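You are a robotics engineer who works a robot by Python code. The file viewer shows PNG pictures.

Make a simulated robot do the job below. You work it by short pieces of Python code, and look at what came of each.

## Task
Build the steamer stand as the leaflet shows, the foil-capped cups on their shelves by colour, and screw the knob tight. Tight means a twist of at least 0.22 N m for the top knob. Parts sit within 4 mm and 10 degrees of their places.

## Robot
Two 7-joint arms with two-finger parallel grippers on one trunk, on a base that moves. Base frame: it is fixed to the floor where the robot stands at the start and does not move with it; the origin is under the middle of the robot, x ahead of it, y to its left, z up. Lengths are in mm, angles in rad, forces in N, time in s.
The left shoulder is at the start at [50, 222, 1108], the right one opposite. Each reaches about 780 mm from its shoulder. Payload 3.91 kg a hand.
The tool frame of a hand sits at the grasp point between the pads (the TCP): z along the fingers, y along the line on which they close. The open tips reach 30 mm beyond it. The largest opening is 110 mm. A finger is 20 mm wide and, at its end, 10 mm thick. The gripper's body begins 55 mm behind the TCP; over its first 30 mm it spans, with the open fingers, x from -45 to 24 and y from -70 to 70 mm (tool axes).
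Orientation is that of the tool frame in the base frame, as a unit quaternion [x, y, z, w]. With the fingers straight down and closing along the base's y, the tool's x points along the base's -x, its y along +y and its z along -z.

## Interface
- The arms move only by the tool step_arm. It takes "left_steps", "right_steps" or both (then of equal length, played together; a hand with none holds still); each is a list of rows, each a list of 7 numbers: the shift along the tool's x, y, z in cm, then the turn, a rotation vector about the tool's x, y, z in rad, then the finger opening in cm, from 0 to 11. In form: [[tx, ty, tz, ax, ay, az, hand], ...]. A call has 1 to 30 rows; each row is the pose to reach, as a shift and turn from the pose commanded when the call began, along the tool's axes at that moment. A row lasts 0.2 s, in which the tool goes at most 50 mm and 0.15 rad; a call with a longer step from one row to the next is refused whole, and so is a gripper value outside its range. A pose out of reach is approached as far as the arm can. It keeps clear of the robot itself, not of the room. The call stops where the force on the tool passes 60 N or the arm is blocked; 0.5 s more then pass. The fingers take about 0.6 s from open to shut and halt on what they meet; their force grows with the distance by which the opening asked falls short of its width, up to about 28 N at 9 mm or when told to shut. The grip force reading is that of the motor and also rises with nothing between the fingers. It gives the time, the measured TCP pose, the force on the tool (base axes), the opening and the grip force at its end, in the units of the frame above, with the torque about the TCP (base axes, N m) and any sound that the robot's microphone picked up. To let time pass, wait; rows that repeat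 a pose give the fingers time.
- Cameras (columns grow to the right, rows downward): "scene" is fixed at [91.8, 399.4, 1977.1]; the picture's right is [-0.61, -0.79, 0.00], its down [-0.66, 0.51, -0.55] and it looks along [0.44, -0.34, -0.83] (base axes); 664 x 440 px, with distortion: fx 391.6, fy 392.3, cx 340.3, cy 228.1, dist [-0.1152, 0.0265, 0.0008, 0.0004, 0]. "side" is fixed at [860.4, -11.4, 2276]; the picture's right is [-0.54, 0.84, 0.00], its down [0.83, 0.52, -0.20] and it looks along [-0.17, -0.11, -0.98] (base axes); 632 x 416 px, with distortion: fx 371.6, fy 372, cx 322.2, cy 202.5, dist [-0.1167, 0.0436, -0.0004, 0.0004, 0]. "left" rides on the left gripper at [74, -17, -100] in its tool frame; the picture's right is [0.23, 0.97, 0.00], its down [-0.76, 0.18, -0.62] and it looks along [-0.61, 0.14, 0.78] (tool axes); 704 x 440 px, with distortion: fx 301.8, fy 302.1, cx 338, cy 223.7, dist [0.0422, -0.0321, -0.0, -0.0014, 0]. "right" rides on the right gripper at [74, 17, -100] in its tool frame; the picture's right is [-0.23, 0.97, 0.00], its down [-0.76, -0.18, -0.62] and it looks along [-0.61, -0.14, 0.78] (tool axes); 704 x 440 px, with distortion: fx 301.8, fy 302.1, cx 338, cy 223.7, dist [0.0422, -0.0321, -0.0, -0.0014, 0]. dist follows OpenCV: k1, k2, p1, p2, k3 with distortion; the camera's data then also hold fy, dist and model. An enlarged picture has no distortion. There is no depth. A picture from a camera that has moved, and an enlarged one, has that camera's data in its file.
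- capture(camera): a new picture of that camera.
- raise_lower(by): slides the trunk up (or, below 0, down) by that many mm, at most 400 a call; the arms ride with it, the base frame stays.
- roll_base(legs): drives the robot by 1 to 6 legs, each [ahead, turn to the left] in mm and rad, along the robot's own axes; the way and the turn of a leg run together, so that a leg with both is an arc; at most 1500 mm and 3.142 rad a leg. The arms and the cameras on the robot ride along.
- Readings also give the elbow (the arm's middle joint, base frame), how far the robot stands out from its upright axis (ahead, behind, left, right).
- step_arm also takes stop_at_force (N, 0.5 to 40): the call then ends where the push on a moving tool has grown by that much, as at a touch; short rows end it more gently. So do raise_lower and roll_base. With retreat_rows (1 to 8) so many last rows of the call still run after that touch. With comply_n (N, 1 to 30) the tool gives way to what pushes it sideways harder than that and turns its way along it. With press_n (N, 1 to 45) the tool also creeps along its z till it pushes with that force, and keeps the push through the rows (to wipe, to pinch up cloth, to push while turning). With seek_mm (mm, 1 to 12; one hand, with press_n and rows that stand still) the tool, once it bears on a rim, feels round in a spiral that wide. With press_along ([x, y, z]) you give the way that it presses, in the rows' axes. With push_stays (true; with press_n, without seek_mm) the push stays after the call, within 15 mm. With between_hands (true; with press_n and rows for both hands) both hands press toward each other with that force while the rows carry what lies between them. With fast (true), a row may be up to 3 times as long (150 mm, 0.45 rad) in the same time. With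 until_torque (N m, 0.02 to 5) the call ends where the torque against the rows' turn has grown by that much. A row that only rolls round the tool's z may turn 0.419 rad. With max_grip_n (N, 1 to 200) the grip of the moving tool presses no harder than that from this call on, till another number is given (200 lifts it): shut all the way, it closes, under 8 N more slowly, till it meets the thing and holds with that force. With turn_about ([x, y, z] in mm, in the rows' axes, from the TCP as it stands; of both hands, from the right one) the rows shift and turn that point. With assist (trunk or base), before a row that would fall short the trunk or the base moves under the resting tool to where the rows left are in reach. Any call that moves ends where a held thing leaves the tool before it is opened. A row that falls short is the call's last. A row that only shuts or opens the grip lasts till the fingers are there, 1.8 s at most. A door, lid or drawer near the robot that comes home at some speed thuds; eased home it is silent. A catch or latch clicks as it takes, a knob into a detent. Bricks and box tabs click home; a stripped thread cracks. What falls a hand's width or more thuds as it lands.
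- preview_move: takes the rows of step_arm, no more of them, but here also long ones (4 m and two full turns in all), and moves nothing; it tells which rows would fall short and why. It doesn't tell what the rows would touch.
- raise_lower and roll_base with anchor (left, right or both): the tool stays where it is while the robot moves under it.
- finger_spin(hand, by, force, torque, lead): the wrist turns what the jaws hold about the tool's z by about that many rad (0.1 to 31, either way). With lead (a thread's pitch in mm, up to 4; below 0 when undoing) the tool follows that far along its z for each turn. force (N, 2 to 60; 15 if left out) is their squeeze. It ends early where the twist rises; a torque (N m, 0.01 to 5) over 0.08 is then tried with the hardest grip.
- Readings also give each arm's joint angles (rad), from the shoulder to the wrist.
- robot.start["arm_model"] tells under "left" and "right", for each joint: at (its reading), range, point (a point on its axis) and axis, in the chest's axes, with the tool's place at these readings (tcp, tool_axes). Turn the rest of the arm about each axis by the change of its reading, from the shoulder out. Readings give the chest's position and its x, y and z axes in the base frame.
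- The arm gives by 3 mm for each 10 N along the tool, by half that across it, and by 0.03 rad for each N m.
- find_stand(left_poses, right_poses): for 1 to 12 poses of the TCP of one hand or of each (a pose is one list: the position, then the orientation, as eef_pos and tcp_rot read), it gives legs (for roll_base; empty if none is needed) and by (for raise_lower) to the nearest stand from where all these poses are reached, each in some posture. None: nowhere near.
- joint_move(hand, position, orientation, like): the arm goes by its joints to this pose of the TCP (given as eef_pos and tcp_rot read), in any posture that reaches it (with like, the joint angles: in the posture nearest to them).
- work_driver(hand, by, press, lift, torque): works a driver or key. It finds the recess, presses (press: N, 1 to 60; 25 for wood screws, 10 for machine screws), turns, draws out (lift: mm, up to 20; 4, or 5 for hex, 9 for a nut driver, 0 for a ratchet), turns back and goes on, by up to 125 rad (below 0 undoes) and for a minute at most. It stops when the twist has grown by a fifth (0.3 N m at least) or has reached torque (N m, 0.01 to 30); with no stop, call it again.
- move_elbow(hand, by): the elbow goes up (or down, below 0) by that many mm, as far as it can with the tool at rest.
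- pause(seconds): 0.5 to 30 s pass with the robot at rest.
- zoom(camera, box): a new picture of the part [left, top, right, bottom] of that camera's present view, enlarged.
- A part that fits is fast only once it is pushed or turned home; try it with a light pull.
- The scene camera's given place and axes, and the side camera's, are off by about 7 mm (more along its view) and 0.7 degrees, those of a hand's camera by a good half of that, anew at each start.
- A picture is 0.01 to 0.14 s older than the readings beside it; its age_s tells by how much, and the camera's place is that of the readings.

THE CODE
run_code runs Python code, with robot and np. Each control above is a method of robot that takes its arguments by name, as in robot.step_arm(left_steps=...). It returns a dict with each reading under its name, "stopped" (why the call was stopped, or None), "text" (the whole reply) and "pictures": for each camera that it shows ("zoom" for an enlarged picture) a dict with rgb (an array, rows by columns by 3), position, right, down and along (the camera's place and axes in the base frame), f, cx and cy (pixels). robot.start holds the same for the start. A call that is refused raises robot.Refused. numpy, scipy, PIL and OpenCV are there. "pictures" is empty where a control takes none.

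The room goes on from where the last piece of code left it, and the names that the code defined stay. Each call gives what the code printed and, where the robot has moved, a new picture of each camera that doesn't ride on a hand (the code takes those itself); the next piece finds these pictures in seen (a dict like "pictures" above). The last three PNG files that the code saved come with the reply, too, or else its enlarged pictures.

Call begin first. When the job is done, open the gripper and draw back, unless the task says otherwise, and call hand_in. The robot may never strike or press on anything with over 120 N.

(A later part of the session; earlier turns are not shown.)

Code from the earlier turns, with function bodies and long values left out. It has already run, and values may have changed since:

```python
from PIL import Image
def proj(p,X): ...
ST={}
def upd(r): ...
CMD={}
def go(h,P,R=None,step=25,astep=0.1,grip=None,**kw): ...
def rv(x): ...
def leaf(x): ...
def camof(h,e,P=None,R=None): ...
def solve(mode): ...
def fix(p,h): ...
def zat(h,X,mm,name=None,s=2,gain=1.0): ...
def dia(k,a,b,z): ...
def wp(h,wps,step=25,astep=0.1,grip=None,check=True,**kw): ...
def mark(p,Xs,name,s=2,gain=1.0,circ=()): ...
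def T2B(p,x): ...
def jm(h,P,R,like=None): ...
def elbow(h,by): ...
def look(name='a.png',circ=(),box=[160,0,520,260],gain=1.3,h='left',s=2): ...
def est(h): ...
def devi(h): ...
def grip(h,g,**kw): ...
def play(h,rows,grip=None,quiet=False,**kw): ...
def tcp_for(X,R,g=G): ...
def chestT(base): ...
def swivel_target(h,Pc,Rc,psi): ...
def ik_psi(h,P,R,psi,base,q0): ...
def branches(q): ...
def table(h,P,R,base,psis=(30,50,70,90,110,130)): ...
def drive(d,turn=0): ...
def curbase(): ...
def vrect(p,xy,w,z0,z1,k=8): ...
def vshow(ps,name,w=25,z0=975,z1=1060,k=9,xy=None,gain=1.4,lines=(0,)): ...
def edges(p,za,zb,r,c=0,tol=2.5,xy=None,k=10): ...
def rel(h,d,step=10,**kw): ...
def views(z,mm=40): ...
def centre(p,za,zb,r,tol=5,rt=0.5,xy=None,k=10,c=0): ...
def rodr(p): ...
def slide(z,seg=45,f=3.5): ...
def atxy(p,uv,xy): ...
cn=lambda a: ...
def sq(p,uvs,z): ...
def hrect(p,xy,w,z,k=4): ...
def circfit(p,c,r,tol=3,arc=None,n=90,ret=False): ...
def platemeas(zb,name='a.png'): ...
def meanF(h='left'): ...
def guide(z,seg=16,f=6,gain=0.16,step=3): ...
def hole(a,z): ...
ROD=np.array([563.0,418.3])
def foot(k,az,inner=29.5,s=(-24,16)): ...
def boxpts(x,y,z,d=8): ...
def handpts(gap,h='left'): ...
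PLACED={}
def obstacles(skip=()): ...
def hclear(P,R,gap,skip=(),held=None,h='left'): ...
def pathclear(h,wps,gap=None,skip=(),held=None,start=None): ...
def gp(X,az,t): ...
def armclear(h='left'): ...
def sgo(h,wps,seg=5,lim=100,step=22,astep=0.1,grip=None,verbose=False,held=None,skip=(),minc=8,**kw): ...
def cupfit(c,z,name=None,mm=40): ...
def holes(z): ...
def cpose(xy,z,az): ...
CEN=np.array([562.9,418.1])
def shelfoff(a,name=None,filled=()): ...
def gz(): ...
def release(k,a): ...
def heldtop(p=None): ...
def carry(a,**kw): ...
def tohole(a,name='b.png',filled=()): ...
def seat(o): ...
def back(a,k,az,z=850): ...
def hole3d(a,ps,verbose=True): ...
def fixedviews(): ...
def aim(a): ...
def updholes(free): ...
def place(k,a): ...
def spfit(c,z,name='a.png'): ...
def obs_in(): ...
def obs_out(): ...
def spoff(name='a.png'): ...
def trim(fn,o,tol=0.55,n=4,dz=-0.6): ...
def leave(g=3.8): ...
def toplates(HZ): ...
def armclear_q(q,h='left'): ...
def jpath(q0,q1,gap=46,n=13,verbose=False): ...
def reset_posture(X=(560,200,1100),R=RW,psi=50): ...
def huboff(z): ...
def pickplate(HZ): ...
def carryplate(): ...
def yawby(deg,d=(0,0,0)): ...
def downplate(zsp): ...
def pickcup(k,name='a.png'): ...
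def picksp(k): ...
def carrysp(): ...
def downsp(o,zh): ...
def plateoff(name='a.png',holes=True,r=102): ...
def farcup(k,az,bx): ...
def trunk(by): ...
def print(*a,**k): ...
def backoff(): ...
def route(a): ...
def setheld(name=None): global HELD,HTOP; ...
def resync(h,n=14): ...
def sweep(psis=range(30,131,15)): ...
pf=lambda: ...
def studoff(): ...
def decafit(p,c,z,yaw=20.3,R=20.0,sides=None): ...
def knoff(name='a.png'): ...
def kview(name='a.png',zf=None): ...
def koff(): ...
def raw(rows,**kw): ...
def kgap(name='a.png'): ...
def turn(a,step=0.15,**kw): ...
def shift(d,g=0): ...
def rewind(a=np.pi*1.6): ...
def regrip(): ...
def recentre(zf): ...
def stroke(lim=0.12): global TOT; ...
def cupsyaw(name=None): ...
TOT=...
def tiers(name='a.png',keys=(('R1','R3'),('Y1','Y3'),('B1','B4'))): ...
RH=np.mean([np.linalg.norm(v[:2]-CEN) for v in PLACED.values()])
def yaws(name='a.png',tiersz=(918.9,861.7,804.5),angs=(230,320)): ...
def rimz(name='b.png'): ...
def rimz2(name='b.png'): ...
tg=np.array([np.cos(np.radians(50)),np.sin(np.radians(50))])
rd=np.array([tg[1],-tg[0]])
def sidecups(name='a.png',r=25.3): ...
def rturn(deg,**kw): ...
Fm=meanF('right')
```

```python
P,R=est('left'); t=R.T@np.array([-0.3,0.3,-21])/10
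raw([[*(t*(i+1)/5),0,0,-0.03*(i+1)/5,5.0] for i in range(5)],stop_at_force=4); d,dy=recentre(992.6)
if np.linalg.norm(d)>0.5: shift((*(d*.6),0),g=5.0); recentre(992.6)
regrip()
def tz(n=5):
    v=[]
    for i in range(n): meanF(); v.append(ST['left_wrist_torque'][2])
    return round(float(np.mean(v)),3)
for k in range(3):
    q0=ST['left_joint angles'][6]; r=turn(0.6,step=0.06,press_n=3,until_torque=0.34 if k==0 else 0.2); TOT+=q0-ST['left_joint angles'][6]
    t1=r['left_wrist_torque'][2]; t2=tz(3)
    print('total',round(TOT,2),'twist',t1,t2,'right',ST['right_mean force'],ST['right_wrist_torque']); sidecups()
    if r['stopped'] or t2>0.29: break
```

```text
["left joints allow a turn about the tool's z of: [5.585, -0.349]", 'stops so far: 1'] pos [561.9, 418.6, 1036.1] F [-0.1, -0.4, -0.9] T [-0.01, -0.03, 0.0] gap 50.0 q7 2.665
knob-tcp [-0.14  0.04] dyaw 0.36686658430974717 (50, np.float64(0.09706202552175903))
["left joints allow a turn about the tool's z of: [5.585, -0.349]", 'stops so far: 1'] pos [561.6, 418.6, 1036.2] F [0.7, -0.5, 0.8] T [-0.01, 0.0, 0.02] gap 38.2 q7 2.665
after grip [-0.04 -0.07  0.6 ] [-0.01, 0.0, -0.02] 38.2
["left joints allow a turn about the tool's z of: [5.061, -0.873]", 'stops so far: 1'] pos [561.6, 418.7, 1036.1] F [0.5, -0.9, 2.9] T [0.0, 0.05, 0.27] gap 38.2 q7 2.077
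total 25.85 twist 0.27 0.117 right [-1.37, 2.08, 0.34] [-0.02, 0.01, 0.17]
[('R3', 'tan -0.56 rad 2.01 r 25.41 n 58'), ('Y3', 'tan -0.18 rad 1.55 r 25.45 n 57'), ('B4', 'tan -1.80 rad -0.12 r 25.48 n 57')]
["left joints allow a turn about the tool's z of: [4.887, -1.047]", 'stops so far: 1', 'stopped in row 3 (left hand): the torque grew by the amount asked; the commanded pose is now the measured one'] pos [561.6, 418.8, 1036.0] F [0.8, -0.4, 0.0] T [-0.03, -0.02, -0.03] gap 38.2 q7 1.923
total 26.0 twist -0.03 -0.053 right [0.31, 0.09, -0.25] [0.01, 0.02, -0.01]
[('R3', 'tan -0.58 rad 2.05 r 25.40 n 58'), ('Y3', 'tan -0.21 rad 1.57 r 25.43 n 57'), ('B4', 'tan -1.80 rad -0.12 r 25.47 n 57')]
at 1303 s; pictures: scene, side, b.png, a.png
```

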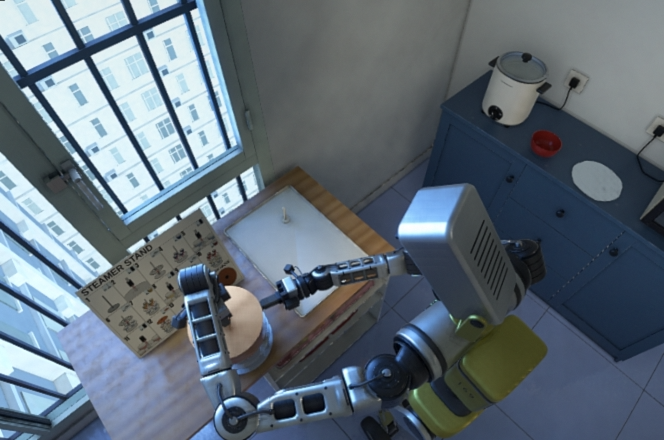

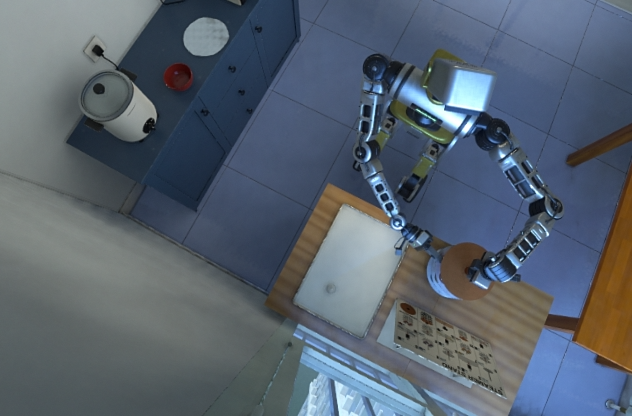

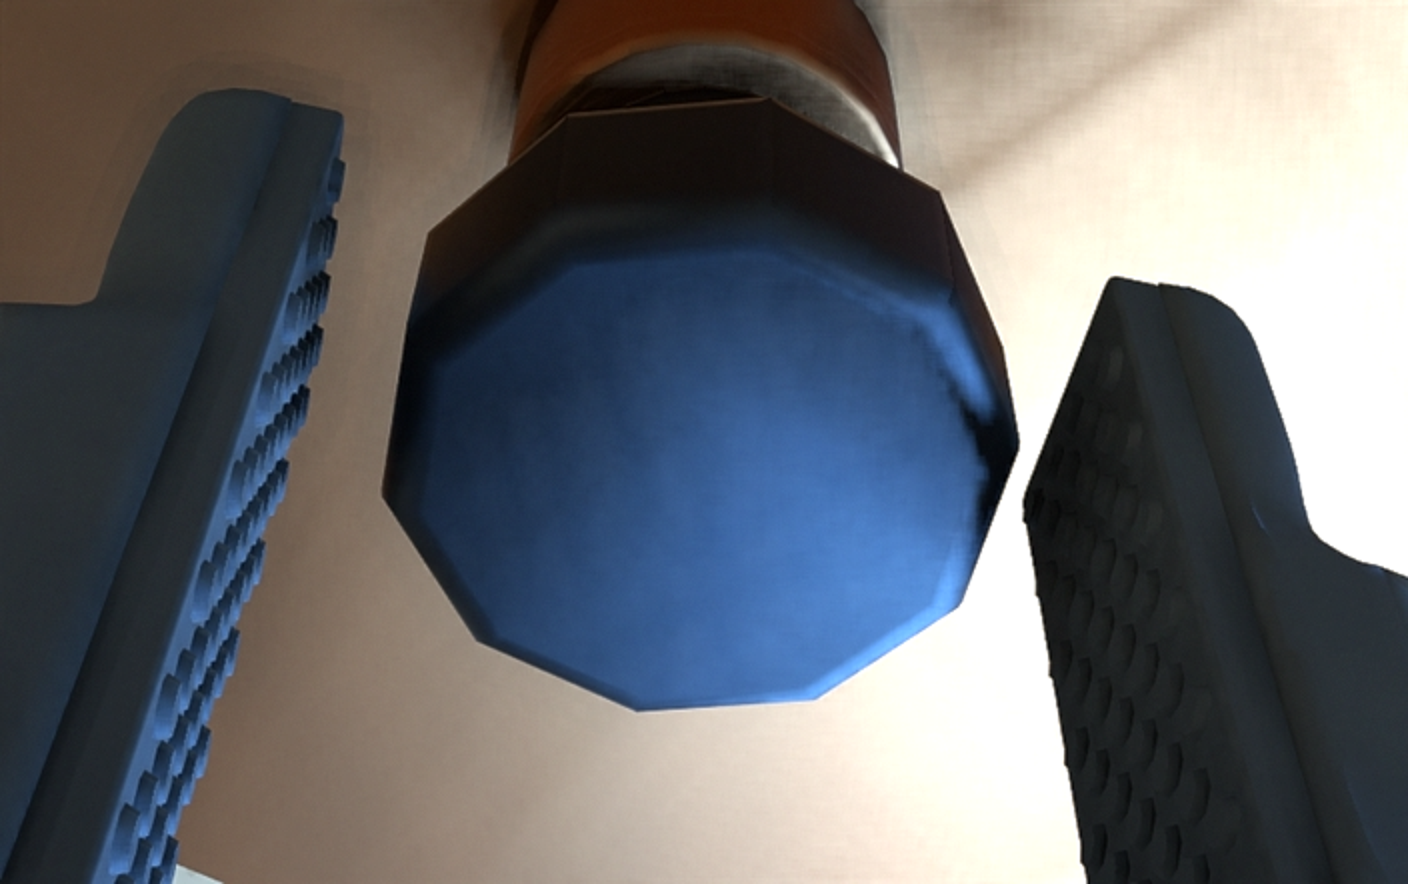

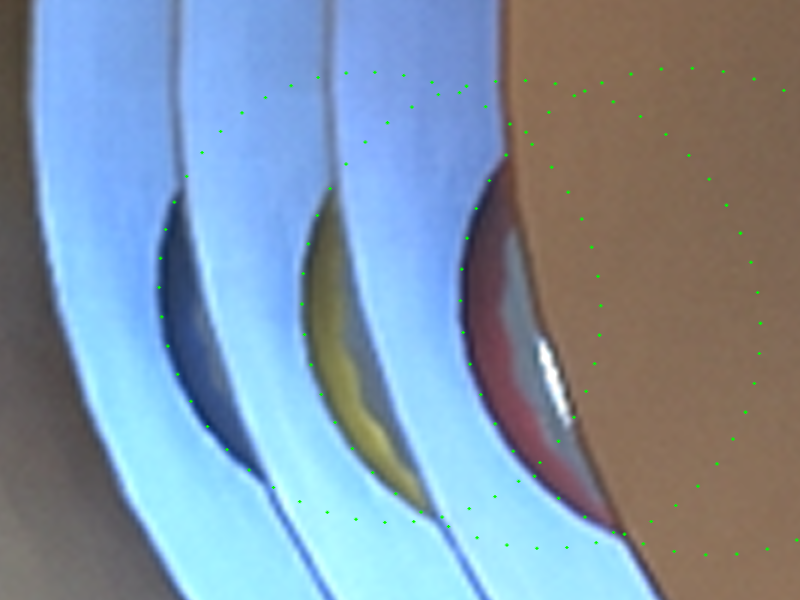

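```python
print(tz(2))
for k in range(3):
    q0=ST['left_joint angles'][6]; r=turn(0.25,step=0.05,until_torque=0.42); TOT+=q0-ST['left_joint angles'][6]
    t1=r['left_wrist_torque'][2]; t2=[tz(1) for i in range(3)]
    print('total',round(TOT,2),'twist',t1,t2,'right',ST['right_mean force'],ST['right_wrist_torque']); sidecups()
    if r['stopped'] or t1>0.33: break
print(recentre(992.3))
```

```text
-0.05
["left joints allow a turn about the tool's z of: [4.887, -1.047]", 'stops so far: 1', 'stopped in row 2 (left hand): the torque grew by the amount asked; the commanded pose is now the measured one'] pos [561.6, 419.0, 1036.0] F [0.1, 1.2, 0.5] T [0.07, 0.0, -0.08] gap 38.0 q7 1.908
total 26.02 twist -0.08 [-0.07, -0.02, -0.07] right [-0.22, -0.38, 0.03] [0.0, 0.09, 0.03]
[('R3', 'tan -0.59 rad 2.02 r 25.41 n 58'), ('Y3', 'tan -0.21 rad 1.57 r 25.42 n 57'), ('B4', 'tan -1.81 rad -0.13 r 25.48 n 57')]
knob-tcp [ 0.12 -0.77] dyaw 2.987103010431454 (50, np.float64(0.1950839661096318))
(array([ 0.12, -0.77]), np.float64(2.987103010431454))
at 1306 s; pictures: scene, side, a.png, b.png
```

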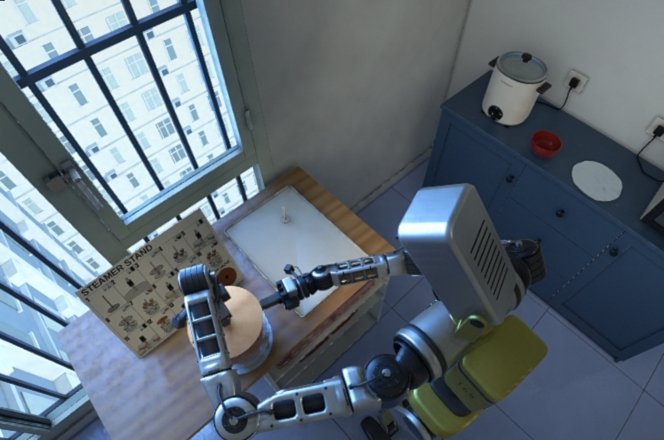

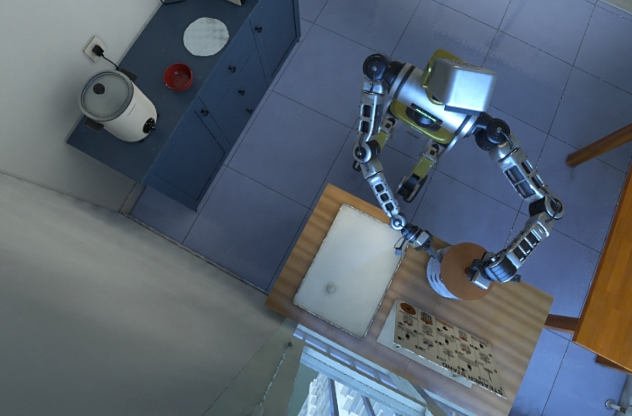

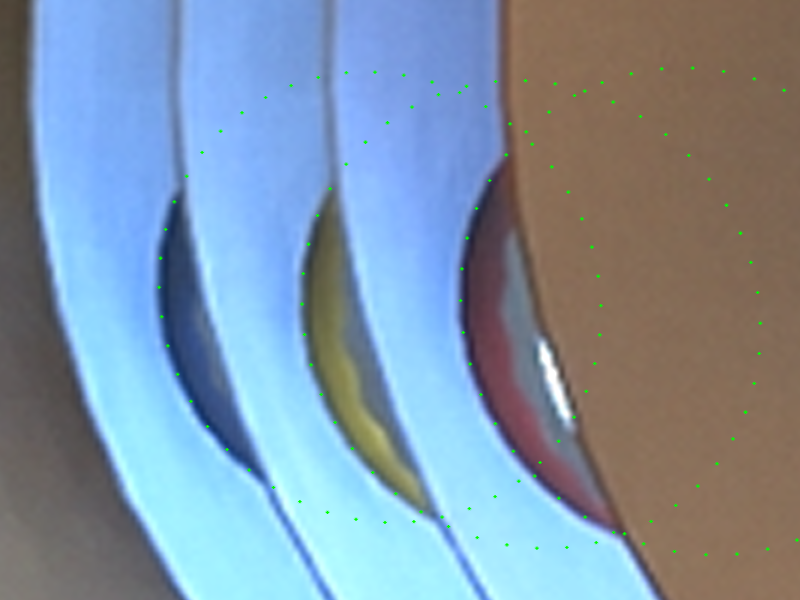

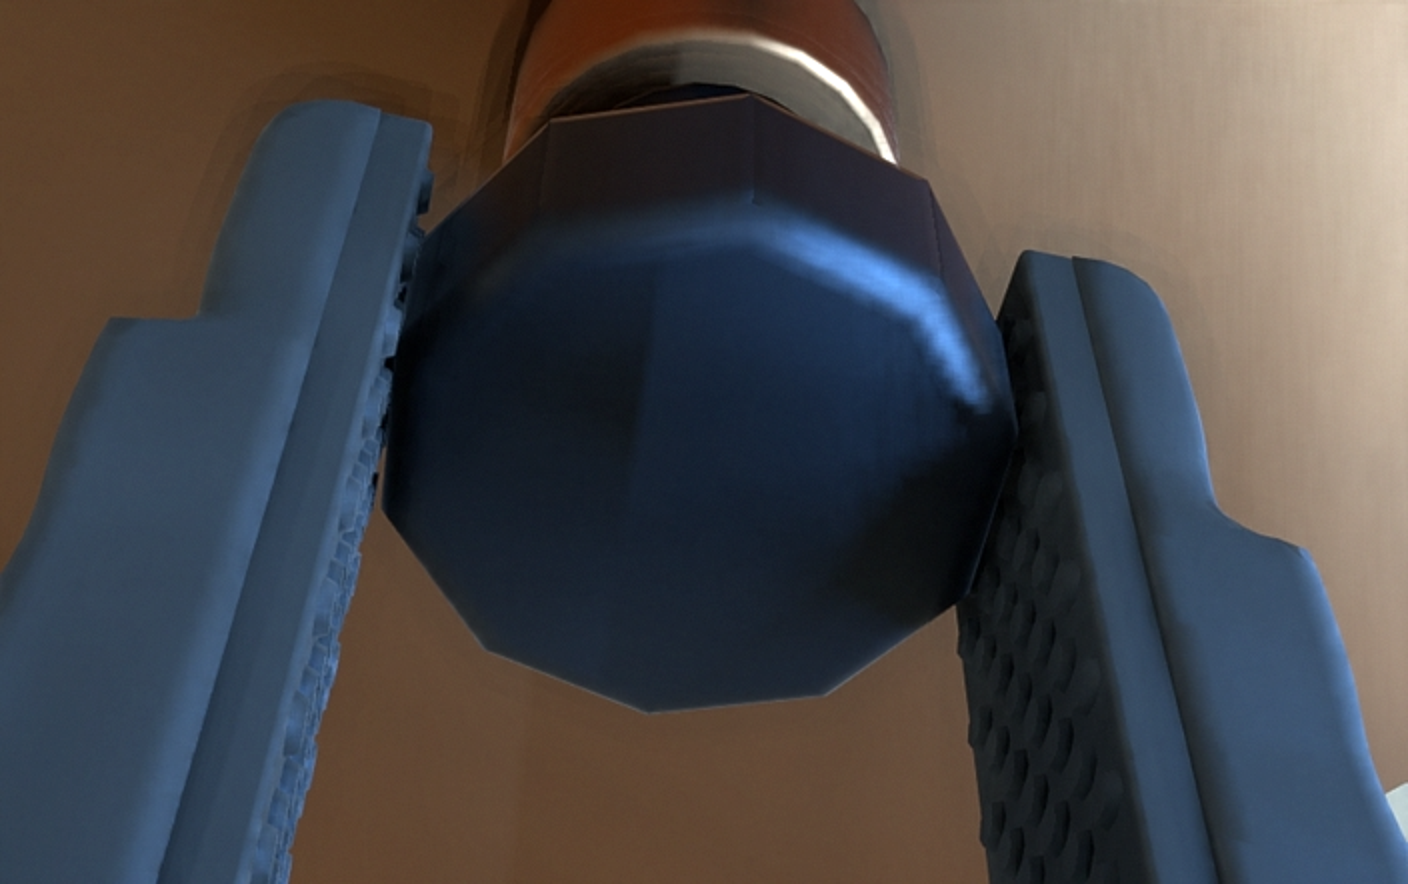

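```python
def kyaw():
    pl=zat('left',[*ROD,1020],45); az=np.degrees(np.arctan2(pl['R'][1,0],pl['R'][0,0]))
    f=decafit(pl,ROD,992.4+31.3,yaw=az+3); return round(az,2),round(f[1],2),round(f[1]-az,2)
print(kyaw())
for k in range(14):
    r=upd(robot.step_arm(left_steps=[[0,0,0,0,0,0.006,0]]*2))
    ex=[l for l in r['text'].split('\n') if not l.startswith(('left','right','chest','trunk tr','robot x','stands','time_s'))]
    t1=r['left_wrist_torque'][2]; t2=tz(1)
    print(k,'twist',t1,t2,'q7',ST['left_joint angles'][6],'hand,knob',kyaw(),'Fl',ST['left_mean force'],'Fr',ST['right_mean force'],ex)
    if (t1+t2)/2>0.40 or r['stopped']: break
sidecups()
```

```text
(np.float64(90.25), np.float64(93.15), np.float64(2.91))
0 twist 0.12 0.1 q7 1.906 hand,knob (np.float64(89.99), np.float64(92.5), np.float64(2.51)) Fl [-0.31, -0.3, -0.08] Fr [-0.31, 0.46, 0.3] ['stops so far: 1']
1 twist 0.08 0.07 q7 1.906 hand,knob (np.float64(89.97), np.float64(92.92), np.float64(2.95)) Fl [-0.01, -0.5, -0.15] Fr [0.19, -0.2, -0.26] ['stops so far: 1']
2 twist 0.2 0.12 q7 1.897 hand,knob (np.float64(89.42), np.float64(92.8), np.float64(3.39)) Fl [-2.57, 1.24, -0.03] Fr [0.09, 0.02, 0.11] ['stops so far: 1']
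3 twist 0.14 0.08 q7 1.892 hand,knob (np.float64(89.11), np.float64(92.13), np.float64(3.02)) Fl [-0.78, -0.71, -3.25] Fr [-0.16, -0.31, -0.55] ['stops so far: 1']
4 twist 0.18 0.1 q7 1.887 hand,knob (np.float64(88.82), np.float64(91.59), np.float64(2.77)) Fl [-1.3, -1.17, -3.31] Fr [-0.28, -0.24, 0.23] ['stops so far: 1']
5 twist 0.17 0.15 q7 1.881 hand,knob (np.float64(88.52), np.float64(91.33), np.float64(2.81)) Fl [-1.28, -1.04, -0.81] Fr [0.03, 0.15, -0.17] ['stops so far: 1']
6 twist 0.2 0.19 q7 1.878 hand,knob (np.float64(88.36), np.float64(91.18), np.float64(2.82)) Fl [-0.84, -1.1, -0.05] Fr [-0.29, 0.22, 0.4] ['stops so far: 1']
7 twist 0.49 0.53 q7 1.876 hand,knob (np.float64(88.23), np.float64(91.02), np.float64(2.79)) Fl [-0.87, -0.98, -0.29] Fr [-0.32, -0.22, 0.22] ['stops so far: 1']
[('R3', 'tan -0.53 rad 2.02 r 25.43 n 58'), ('Y3', 'tan -0.20 rad 1.57 r 25.42 n 57'), ('B4', 'tan -1.79 rad -0.13 r 25.48 n 57')]
at 1315 s; pictures: scene, side, a.png
```

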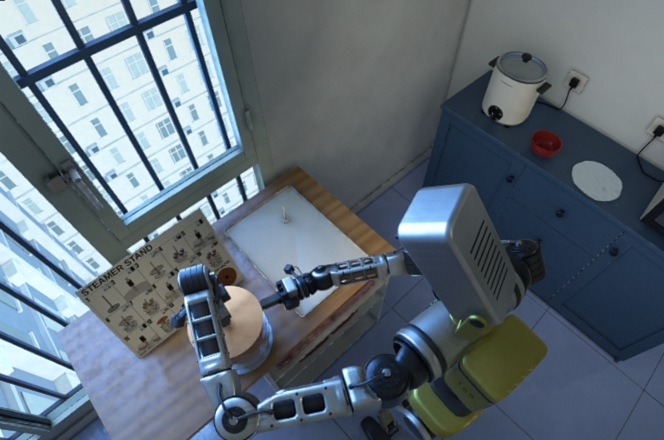

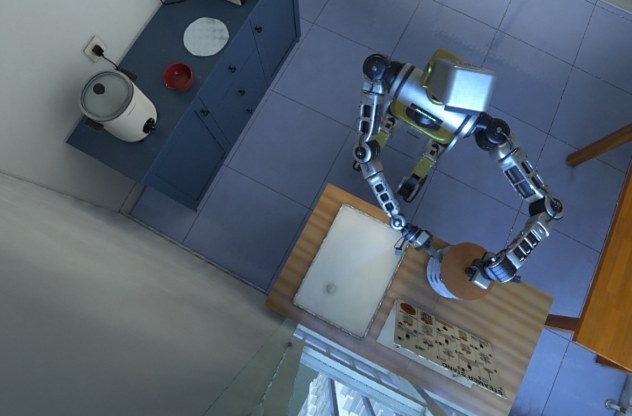

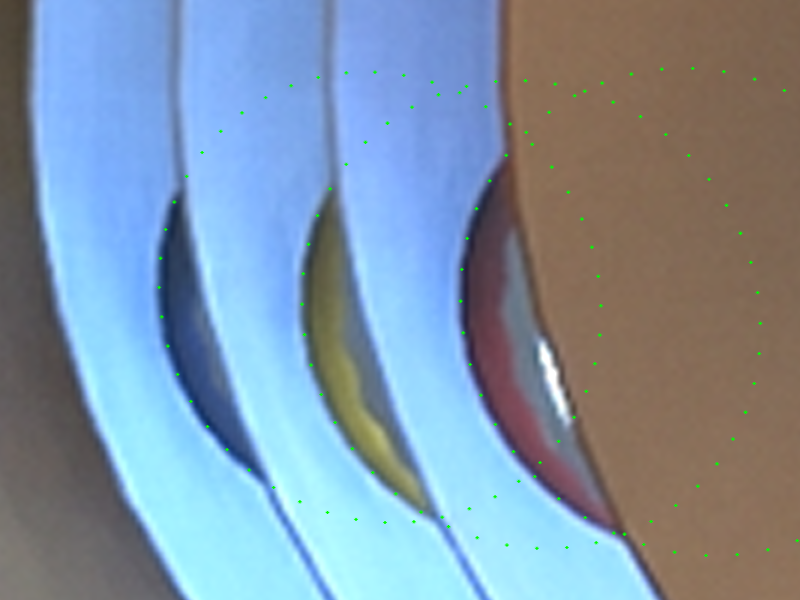

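```python
for k in range(4):
    r=upd(robot.pause(seconds=1.0)); print(r['left_wrist_torque'],r['left_mean force'],r['right_mean force'],r['right_wrist_torque'],r['left_joint angles'][6],kyaw())
print(r['text'])
```

```text
[-0.01, 0.0, 0.53] [-1.04, -0.98, -0.64] [-0.1, 0.2, 0.08] [0.0, -0.03, 0.0] 1.876 (np.float64(88.21), np.float64(90.71), np.float64(2.49))
[0.01, 0.0, 0.49] [-1.1, -1.28, -0.3] [-0.1, 0.1, 0.04] [0.0, 0.04, 0.01] 1.876 (np.float64(88.19), np.float64(91.43), np.float64(3.24))
[-0.02, 0.01, 0.49] [-0.78, -1.11, -0.35] [-0.22, 0.03, 0.03] [0.01, 0.04, 0.0] 1.874 (np.float64(88.18), np.float64(91.47), np.float64(3.29))
[-0.01, -0.01, 0.47] [-0.82, -0.75, -0.51] [-0.2, 0.04, 0.22] [0.01, 0.01, 0.0] 1.874 (np.float64(88.17), np.float64(91.42), np.float64(3.25))
time_s: 1318.8
left_eef_pos: [561.7, 419.1, 1036.0]
left_tcp_rot: [0.718, 0.696, 0.001, 0.002]
left_contact_force: [-0.4, -0.5, 0.0]
left_mean force: [-0.82, -0.75, -0.51]
left_wrist_torque: [-0.01, -0.01, 0.47]
left_finger_gap: 38.0
left_grasp_force: 27.9
left_joint angles: [1.463, 1.208, -1.19, 1.546, -1.616, 1.845, 1.874]
left_elbow: [291.5, 491.2, 1148.2]
right_eef_pos: [564.8, 307.4, 916.0]
right_tcp_rot: [-0.704, 0.068, -0.069, 0.704]
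right_contact_force: [0.1, -0.3, -0.1]
right_mean force: [-0.2, 0.04, 0.22]
right_wrist_torque: [0.01, 0.01, 0.0]
right_finger_gap: 2.9
right_grasp_force: 28.4
right_joint angles: [0.857, -0.302, -1.295, 0.798, -0.382, 0.354, -0.464]
right_elbow: [376.8, -119.2, 976.8]
trunk travel left (down, up): [-395.0, 87.0]
robot x, y, heading: [115.5, 0.3, -0.012]
stands out: [525.0, 293.0, 555.0, 293.0]
chest position: [115.7, -0.8, 1154.2]
chest axes: [[0.9999, -0.012, -0.0001], [0.012, 0.9999, -0.0001], [0.0001, 0.0001, 1.0]]
stops so far: 1
at 1319 s; pictures: scene, side, 2794_zoom.png, 2797_zoom.png, 2800_zoom.png
```

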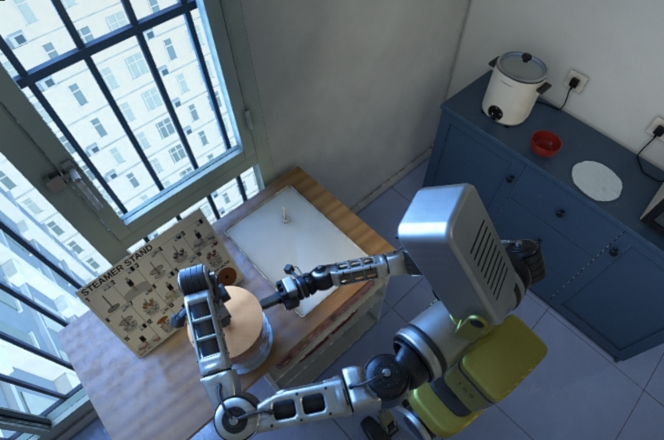

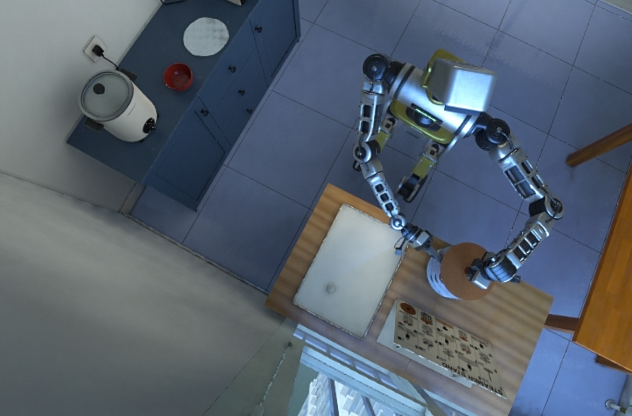

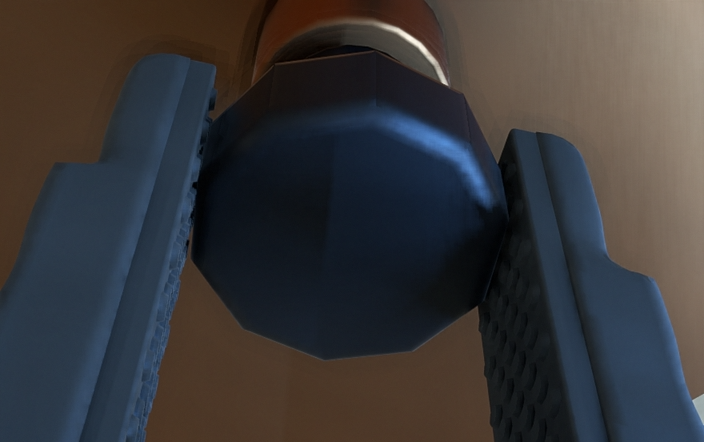

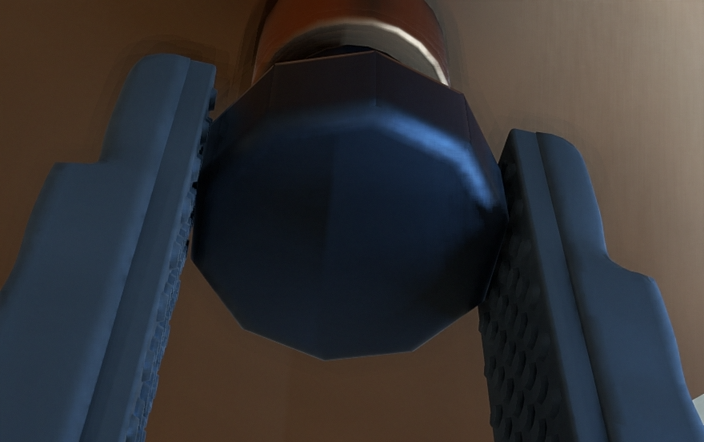

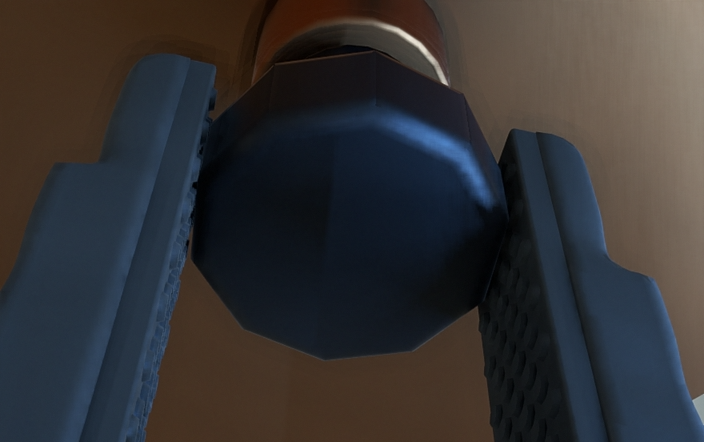

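```python
for k in range(16):
    r=upd(robot.step_arm(left_steps=[[0,0,0,0,0,-0.003,0]]*2))
    ex=[l for l in r['text'].split('\n') if not l.startswith(('left','right','chest','trunk tr','robot x','stands','time_s','stops so'))]
    t1=r['left_wrist_torque'][2]; t2=tz(1)
    print(k,'twist',t1,t2,'q7',ST['left_joint angles'][6],'hand,knob',[float(v) for v in kyaw()],'Fl',ST['left_mean force'],'Fr',ST['right_mean force'],ex)
    if (t1+t2)/2<-0.2 or r['stopped']: break
print([tz(1) for i in range(4)],kyaw()); sidecups()
```

```text
0 twist 0.32 0.3 q7 1.874 hand,knob [88.17, 91.52, 3.34] Fl [-0.55, -0.84, -0.3] Fr [-0.29, 0.01, -0.11] []
1 twist 0.32 0.32 q7 1.874 hand,knob [88.09, 91.15, 3.06] Fl [-1.23, -0.55, -0.29] Fr [0.29, 0.18, -0.06] []
2 twist 0.01 -0.02 q7 1.878 hand,knob [88.18, 91.45, 3.27] Fl [-0.7, 2.75, -2.2] Fr [-0.5, -0.82, 0.26] []
3 twist 0.05 0.02 q7 1.878 hand,knob [88.18, 91.61, 3.43] Fl [-0.33, 2.58, -1.98] Fr [-0.12, -0.9, 0.64] []
4 twist 0.03 0.0 q7 1.874 hand,knob [88.18, 91.76, 3.58] Fl [-0.93, -0.24, -0.2] Fr [-0.07, -0.14, -0.08] []
5 twist -0.07 -0.04 q7 1.881 hand,knob [88.46, 91.44, 2.98] Fl [-1.32, -0.47, -2.43] Fr [0.43, -0.42, -0.21] []
6 twist -0.05 -0.05 q7 1.881 hand,knob [88.57, 91.73, 3.16] Fl [-0.88, -0.81, -1.0] Fr [0.27, -0.41, -0.3] []
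7 twist -0.04 0.0 q7 1.881 hand,knob [88.57, 91.81, 3.24] Fl [-4.75, -1.46, -2.64] Fr [0.2, -0.12, 0.24] []
8 twist -0.11 -0.03 q7 1.89 hand,knob [89.01, 92.23, 3.22] Fl [-2.89, 0.98, -0.53] Fr [0.29, -0.56, 0.06] []
9 twist 0.03 -0.06 q7 1.89 hand,knob [89.03, 91.86, 2.83] Fl [-0.94, -0.9, -2.67] Fr [0.33, -0.27, 0.23] []
10 twist -0.01 -0.02 q7 1.89 hand,knob [89.03, 92.09, 3.06] Fl [-1.05, -0.64, -0.74] Fr [0.09, -0.09, -0.04] []
11 twist -0.08 -0.07 q7 1.897 hand,knob [89.52, 92.61, 3.09] Fl [-0.88, -0.5, -0.18] Fr [-0.07, -0.14, -0.15] []
12 twist -0.06 -0.01 q7 1.897 hand,knob [89.54, 92.57, 3.03] Fl [-0.9, -0.47, -0.29] Fr [0.31, 0.14, -0.17] []
13 twist -0.07 -0.02 q7 1.897 hand,knob [89.54, 92.7, 3.16] Fl [-0.48, -0.81, -0.02] Fr [0.13, 0.29, -0.47] []
14 twist -0.12 -0.05 q7 1.904 hand,knob [89.84, 92.78, 2.94] Fl [-3.02, 0.71, -0.3] Fr [0.21, -0.26, -0.43] []
15 twist -0.02 -0.05 q7 1.904 hand,knob [89.86, 93.11, 3.25] Fl [-0.64, -0.33, -0.25] Fr [0.32, -0.42, 0.0] []
[-0.04, -0.01, -0.05, -0.05] (np.float64(89.86), np.float64(92.55), np.float64(2.69))
[('R3', 'tan -0.52 rad 2.00 r 25.42 n 58'), ('Y3', 'tan -0.23 rad 1.58 r 25.40 n 57'), ('B4', 'tan -1.81 rad -0.14 r 25.48 n 57')]
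at 1337 s; pictures: scene, side, a.png
```

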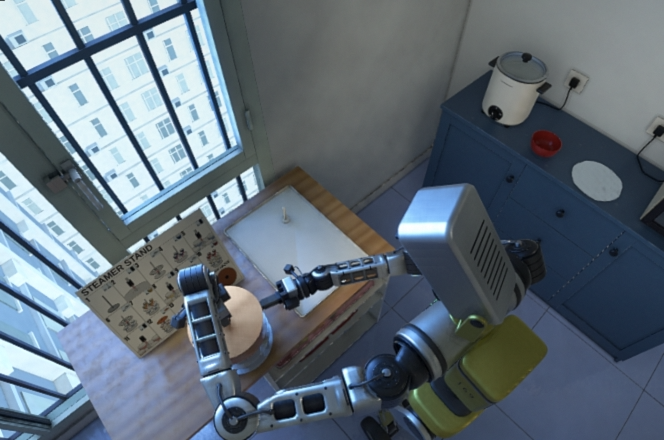

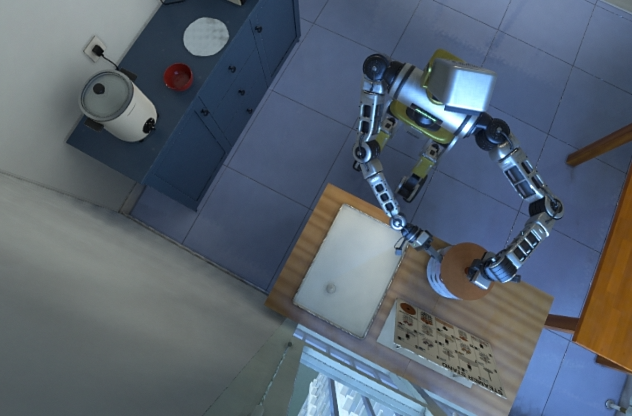

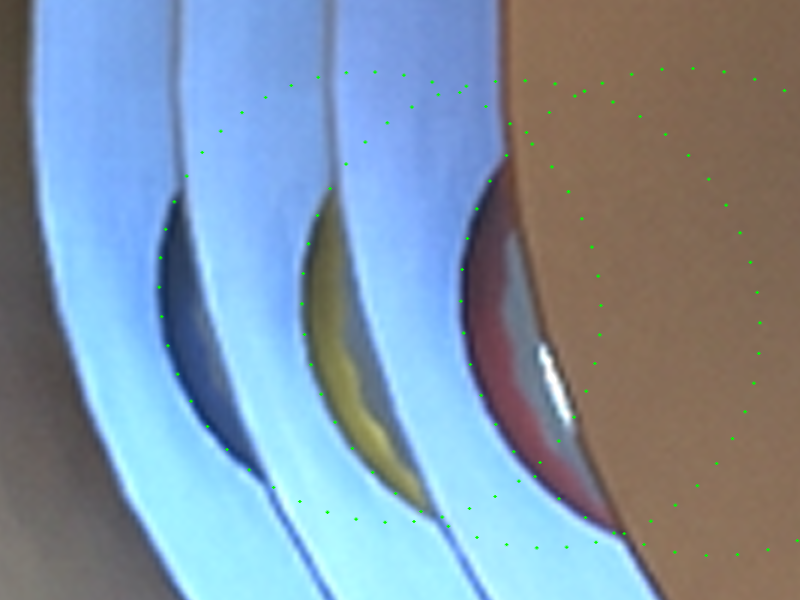

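```python
for k in range(16):
    r=upd(robot.step_arm(left_steps=[[0,0,0,0,0,0.006,0]]*2))
    ex=[l for l in r['text'].split('\n') if not l.startswith(('left','right','chest','trunk tr','robot x','stands','time_s','stops so'))]
    t1=r['left_wrist_torque'][2]; t2=tz(1)
    print(k,'twist',t1,t2,'q7',ST['left_joint angles'][6],'hand,knob',[float(v) for v in kyaw()],'Fl',ST['left_mean force'],'Fr',ST['right_mean force'],ex)
    if (t1+t2)/2>0.42 or r['stopped']: break
print([tz(1) for i in range(3)],kyaw()); sidecups()
```

```text
0 twist -0.02 -0.03 q7 1.908 hand,knob [89.97, 92.79, 2.82] Fl [1.83, 1.54, -0.17] Fr [-0.61, -0.14, -0.35] []
1 twist 0.11 0.11 q7 1.902 hand,knob [89.64, 92.87, 3.24] Fl [1.98, 1.75, 0.13] Fr [-0.56, -0.73, 0.57] []
2 twist 0.11 0.09 q7 1.899 hand,knob [89.46, 92.73, 3.27] Fl [2.09, 1.7, -0.17] Fr [-0.2, 0.15, 0.31] []
3 twist 0.13 0.09 q7 1.892 hand,knob [89.12, 92.2, 3.09] Fl [-0.47, -0.43, -0.2] Fr [0.03, -0.1, 0.4] []
4 twist 0.09 0.05 q7 1.885 hand,knob [88.75, 91.94, 3.19] Fl [0.15, -1.08, 0.13] Fr [0.09, 0.19, 0.2] []
5 twist 0.16 0.1 q7 1.878 hand,knob [88.39, 91.95, 3.56] Fl [-0.62, -0.93, 0.01] Fr [-0.17, 0.46, -0.25] []
6 twist 0.16 0.14 q7 1.873 hand,knob [88.08, 91.21, 3.13] Fl [-0.55, -0.35, 0.21] Fr [-0.12, 0.27, 0.1] []
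7 twist 0.25 0.28 q7 1.873 hand,knob [88.06, 91.09, 3.03] Fl [1.64, -2.29, -0.27] Fr [-0.33, 0.51, 0.03] []
8 twist 0.47 0.46 q7 1.868 hand,knob [87.87, 91.21, 3.33] Fl [1.79, -2.2, 0.17] Fr [-0.47, 0.49, 0.32] []
[0.45, 0.45, 0.42] (np.float64(87.86), np.float64(91.13), np.float64(3.27))
[('R3', 'tan -0.47 rad 2.07 r 25.41 n 58'), ('Y3', 'tan -0.23 rad 1.70 r 25.36 n 57'), ('B4', 'tan -1.85 rad -0.09 r 25.45 n 57')]
at 1348 s; pictures: scene, side, a.png
```

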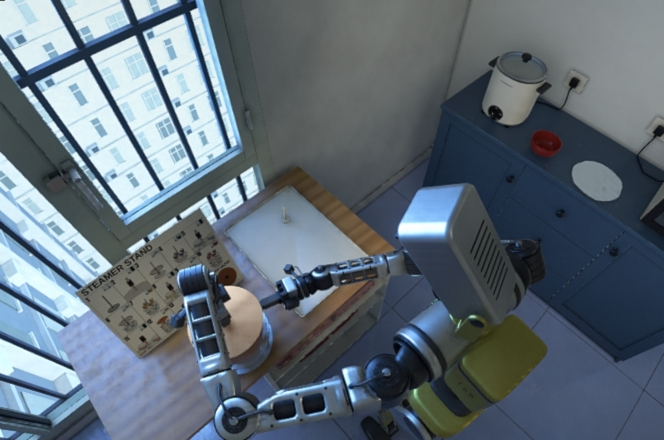

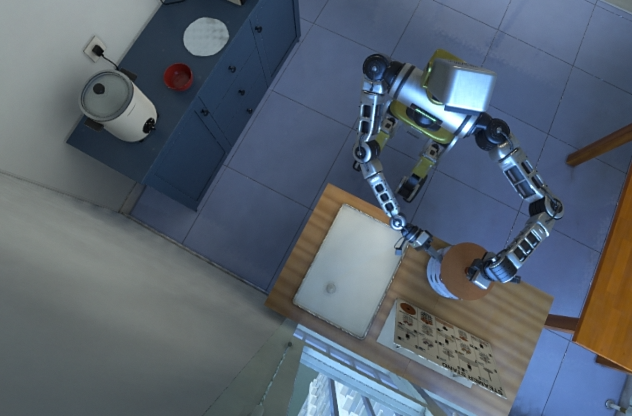

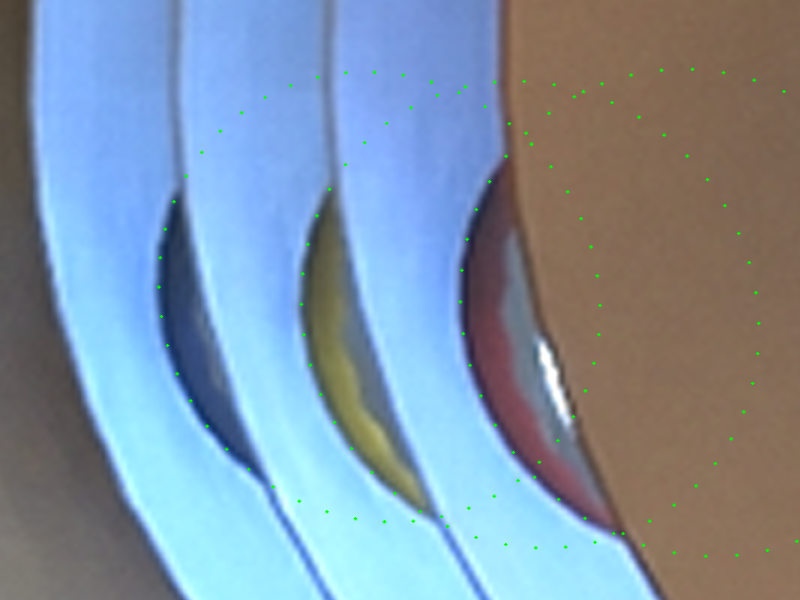

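```python
raw([[0,0,0,0,0,0,5.6]])
for k in range(4):
    upd(robot.pause(seconds=2.0)); print([float(v) for v in kyaw()],ST['left_wrist_torque'],ST['right_mean force'])
sidecups(); recentre(992.4)
```

```text
["left joints allow a turn about the tool's z of: [4.712, -1.047]", 'stops so far: 1'] pos [562.3, 420.4, 1035.9] F [-0.5, 0.3, 0.7] T [0.01, -0.02, -0.04] gap 56.0 q7 1.859
[87.39, 91.52, 4.13] [0.02, -0.01, 0.05] [0.03, -0.04, 0.0]
[87.39, 91.62, 4.23] [-0.02, -0.02, 0.01] [0.04, 0.19, 0.11]
[87.39, 91.46, 4.07] [0.02, 0.0, -0.02] [-0.09, 0.15, -0.03]
[87.39, 91.48, 4.08] [0.03, 0.0, -0.01] [-0.04, -0.01, -0.03]
[('R3', 'tan -0.53 rad 2.07 r 25.41 n 58'), ('Y3', 'tan -0.32 rad 1.75 r 25.32 n 57'), ('B4', 'tan -1.93 rad -0.04 r 25.43 n 57')]
knob-tcp [ 0.12 -1.73] dyaw 3.960499076895303 (50, np.float64(0.13365686115819508))
at 1357 s; pictures: scene, side, a.png, b.png
```

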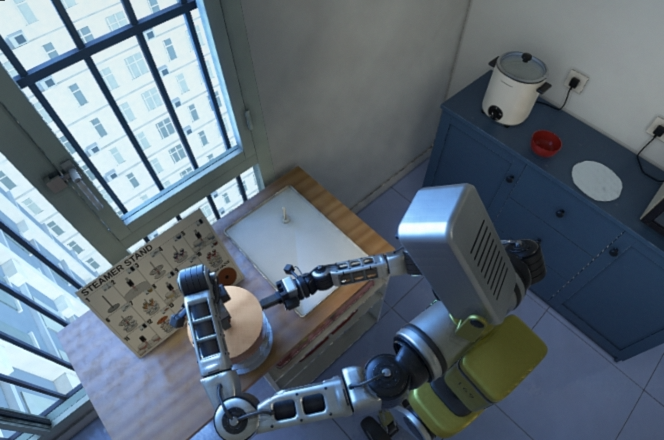

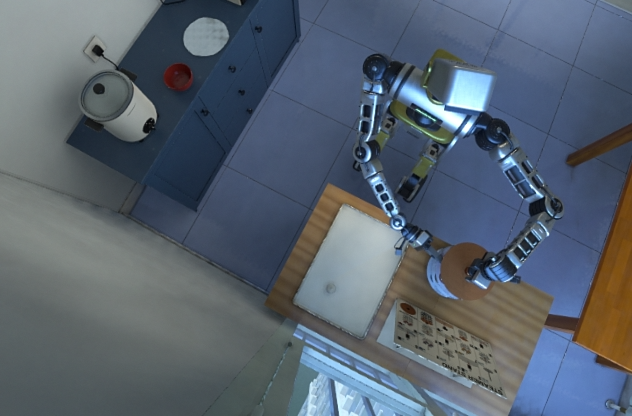

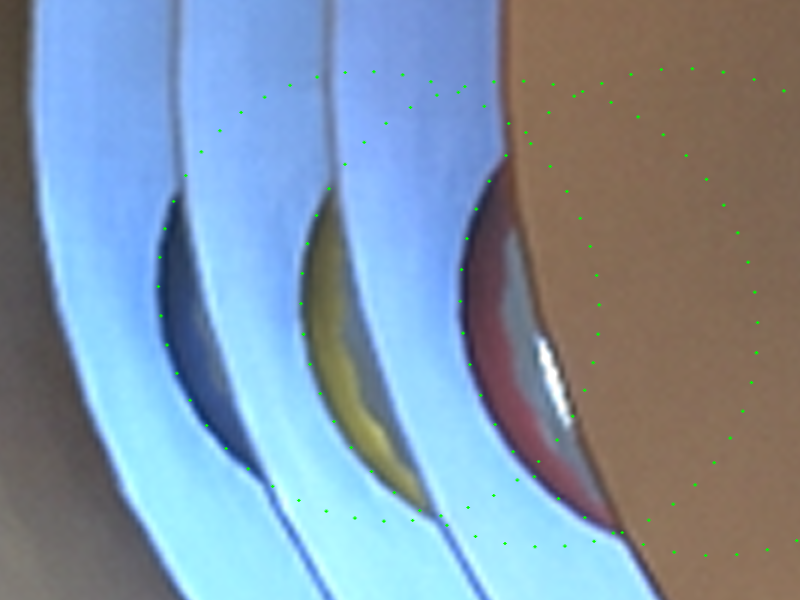

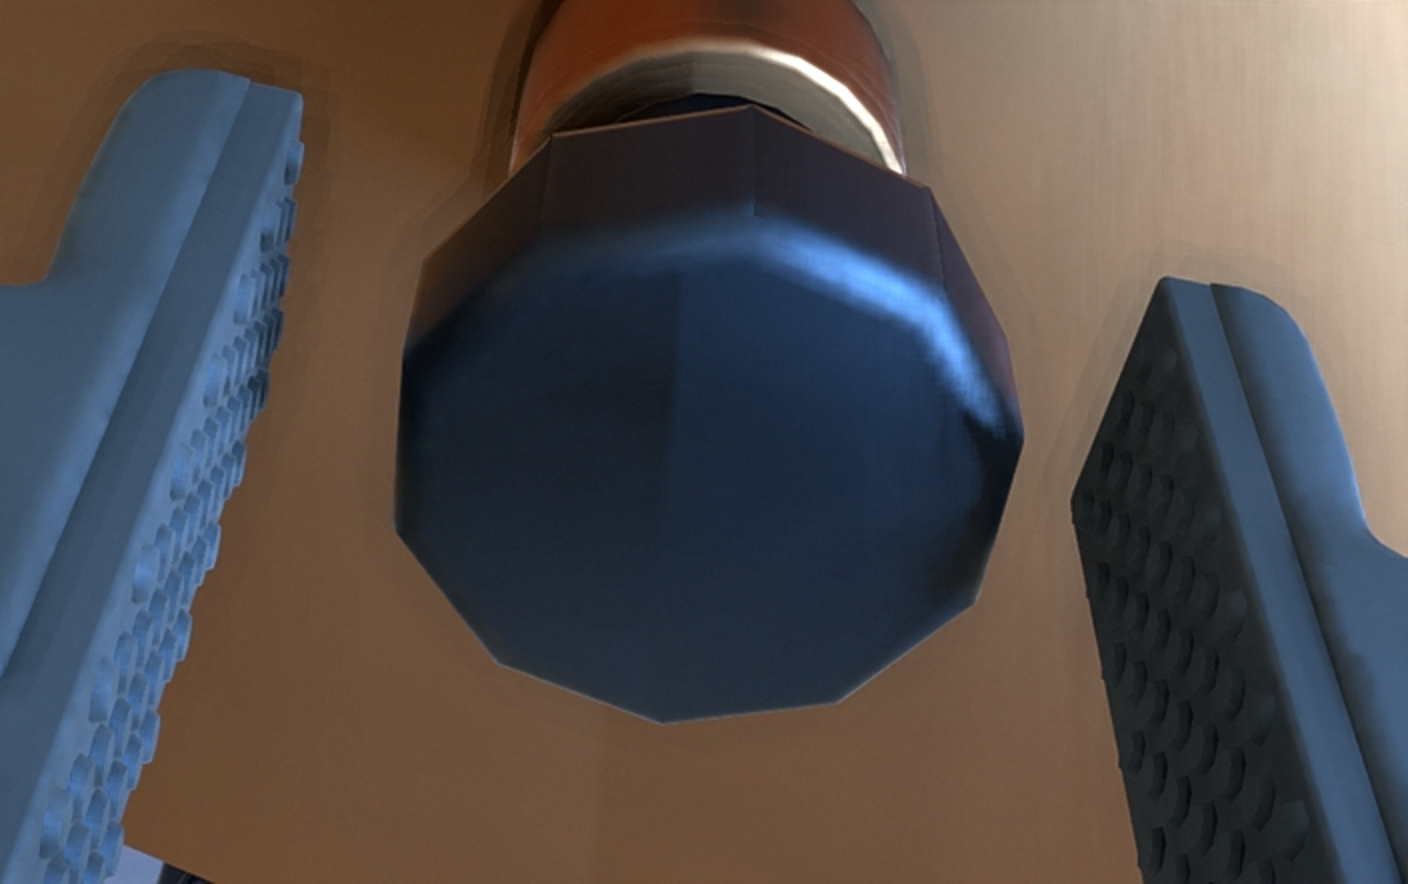

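```python
grip('right',3.0); print(meanF('right'), [float(v) for v in kyaw()])
P,R=CMD['right']; ok=go('right',P-R[:,2]*50,R,step=6,stop_at_force=4)
if ok: ok=go('right',P-R[:,2]*120,R,step=15)
print([float(v) for v in kyaw()]); sidecups()
P,R=est('left'); t=R.T@np.array([0,0,70.])/10
raw([[*(t*(i+1)/7),0,0,0,5.6] for i in range(7)])
meanF()
p=zat('right',[*ROD,885],260,'b.png',gain=1.2)
```

```text
gap 29.9 gf 0.1 F [0.1, 0.4, 0.1] T [-0.01, 0.01, 0.02]
[-0.28  0.    0.13] [87.39, 91.44, 4.05]
right at [556.53 257.98 916.4 ] dev [-1.53 -0.58 -1.5 ] [ 1. -2.  2.] F [-0.2, 0.1, -0.2] gap 29.9 elb [386.1, -183.9, 960.2] clr [627, 351, 162] q [ 0.84 -0.08 -1.35  1.11 -0.38  0.26 -0.41]
right at [542.7  189.36 916.4 ] dev [-1.4   0.94 -1.7 ] [-2. -1.  2.] F [0.5, 0.3, 0.0] gap 29.9 elb [377.5, -255.7, 954.3] clr [697, 419, 230] q [ 0.81  0.16 -1.36  1.39 -0.38  0.22 -0.38]
[87.4, 91.54, 4.14]
[('R3', 'tan -0.54 rad 2.06 r 25.40 n 58'), ('Y3', 'tan -0.28 rad 1.73 r 25.30 n 57'), ('B4', 'tan -1.92 rad -0.08 r 25.43 n 57')]
["left joints allow a turn about the tool's z of: [4.712, -1.047]", 'stops so far: 1'] pos [561.7, 419.0, 1106.0] F [0.6, -0.5, -0.2] T [-0.02, 0.01, 0.01] gap 56.0 q7 1.854
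at 1364 s; pictures: scene, side, a.png, b.png
```

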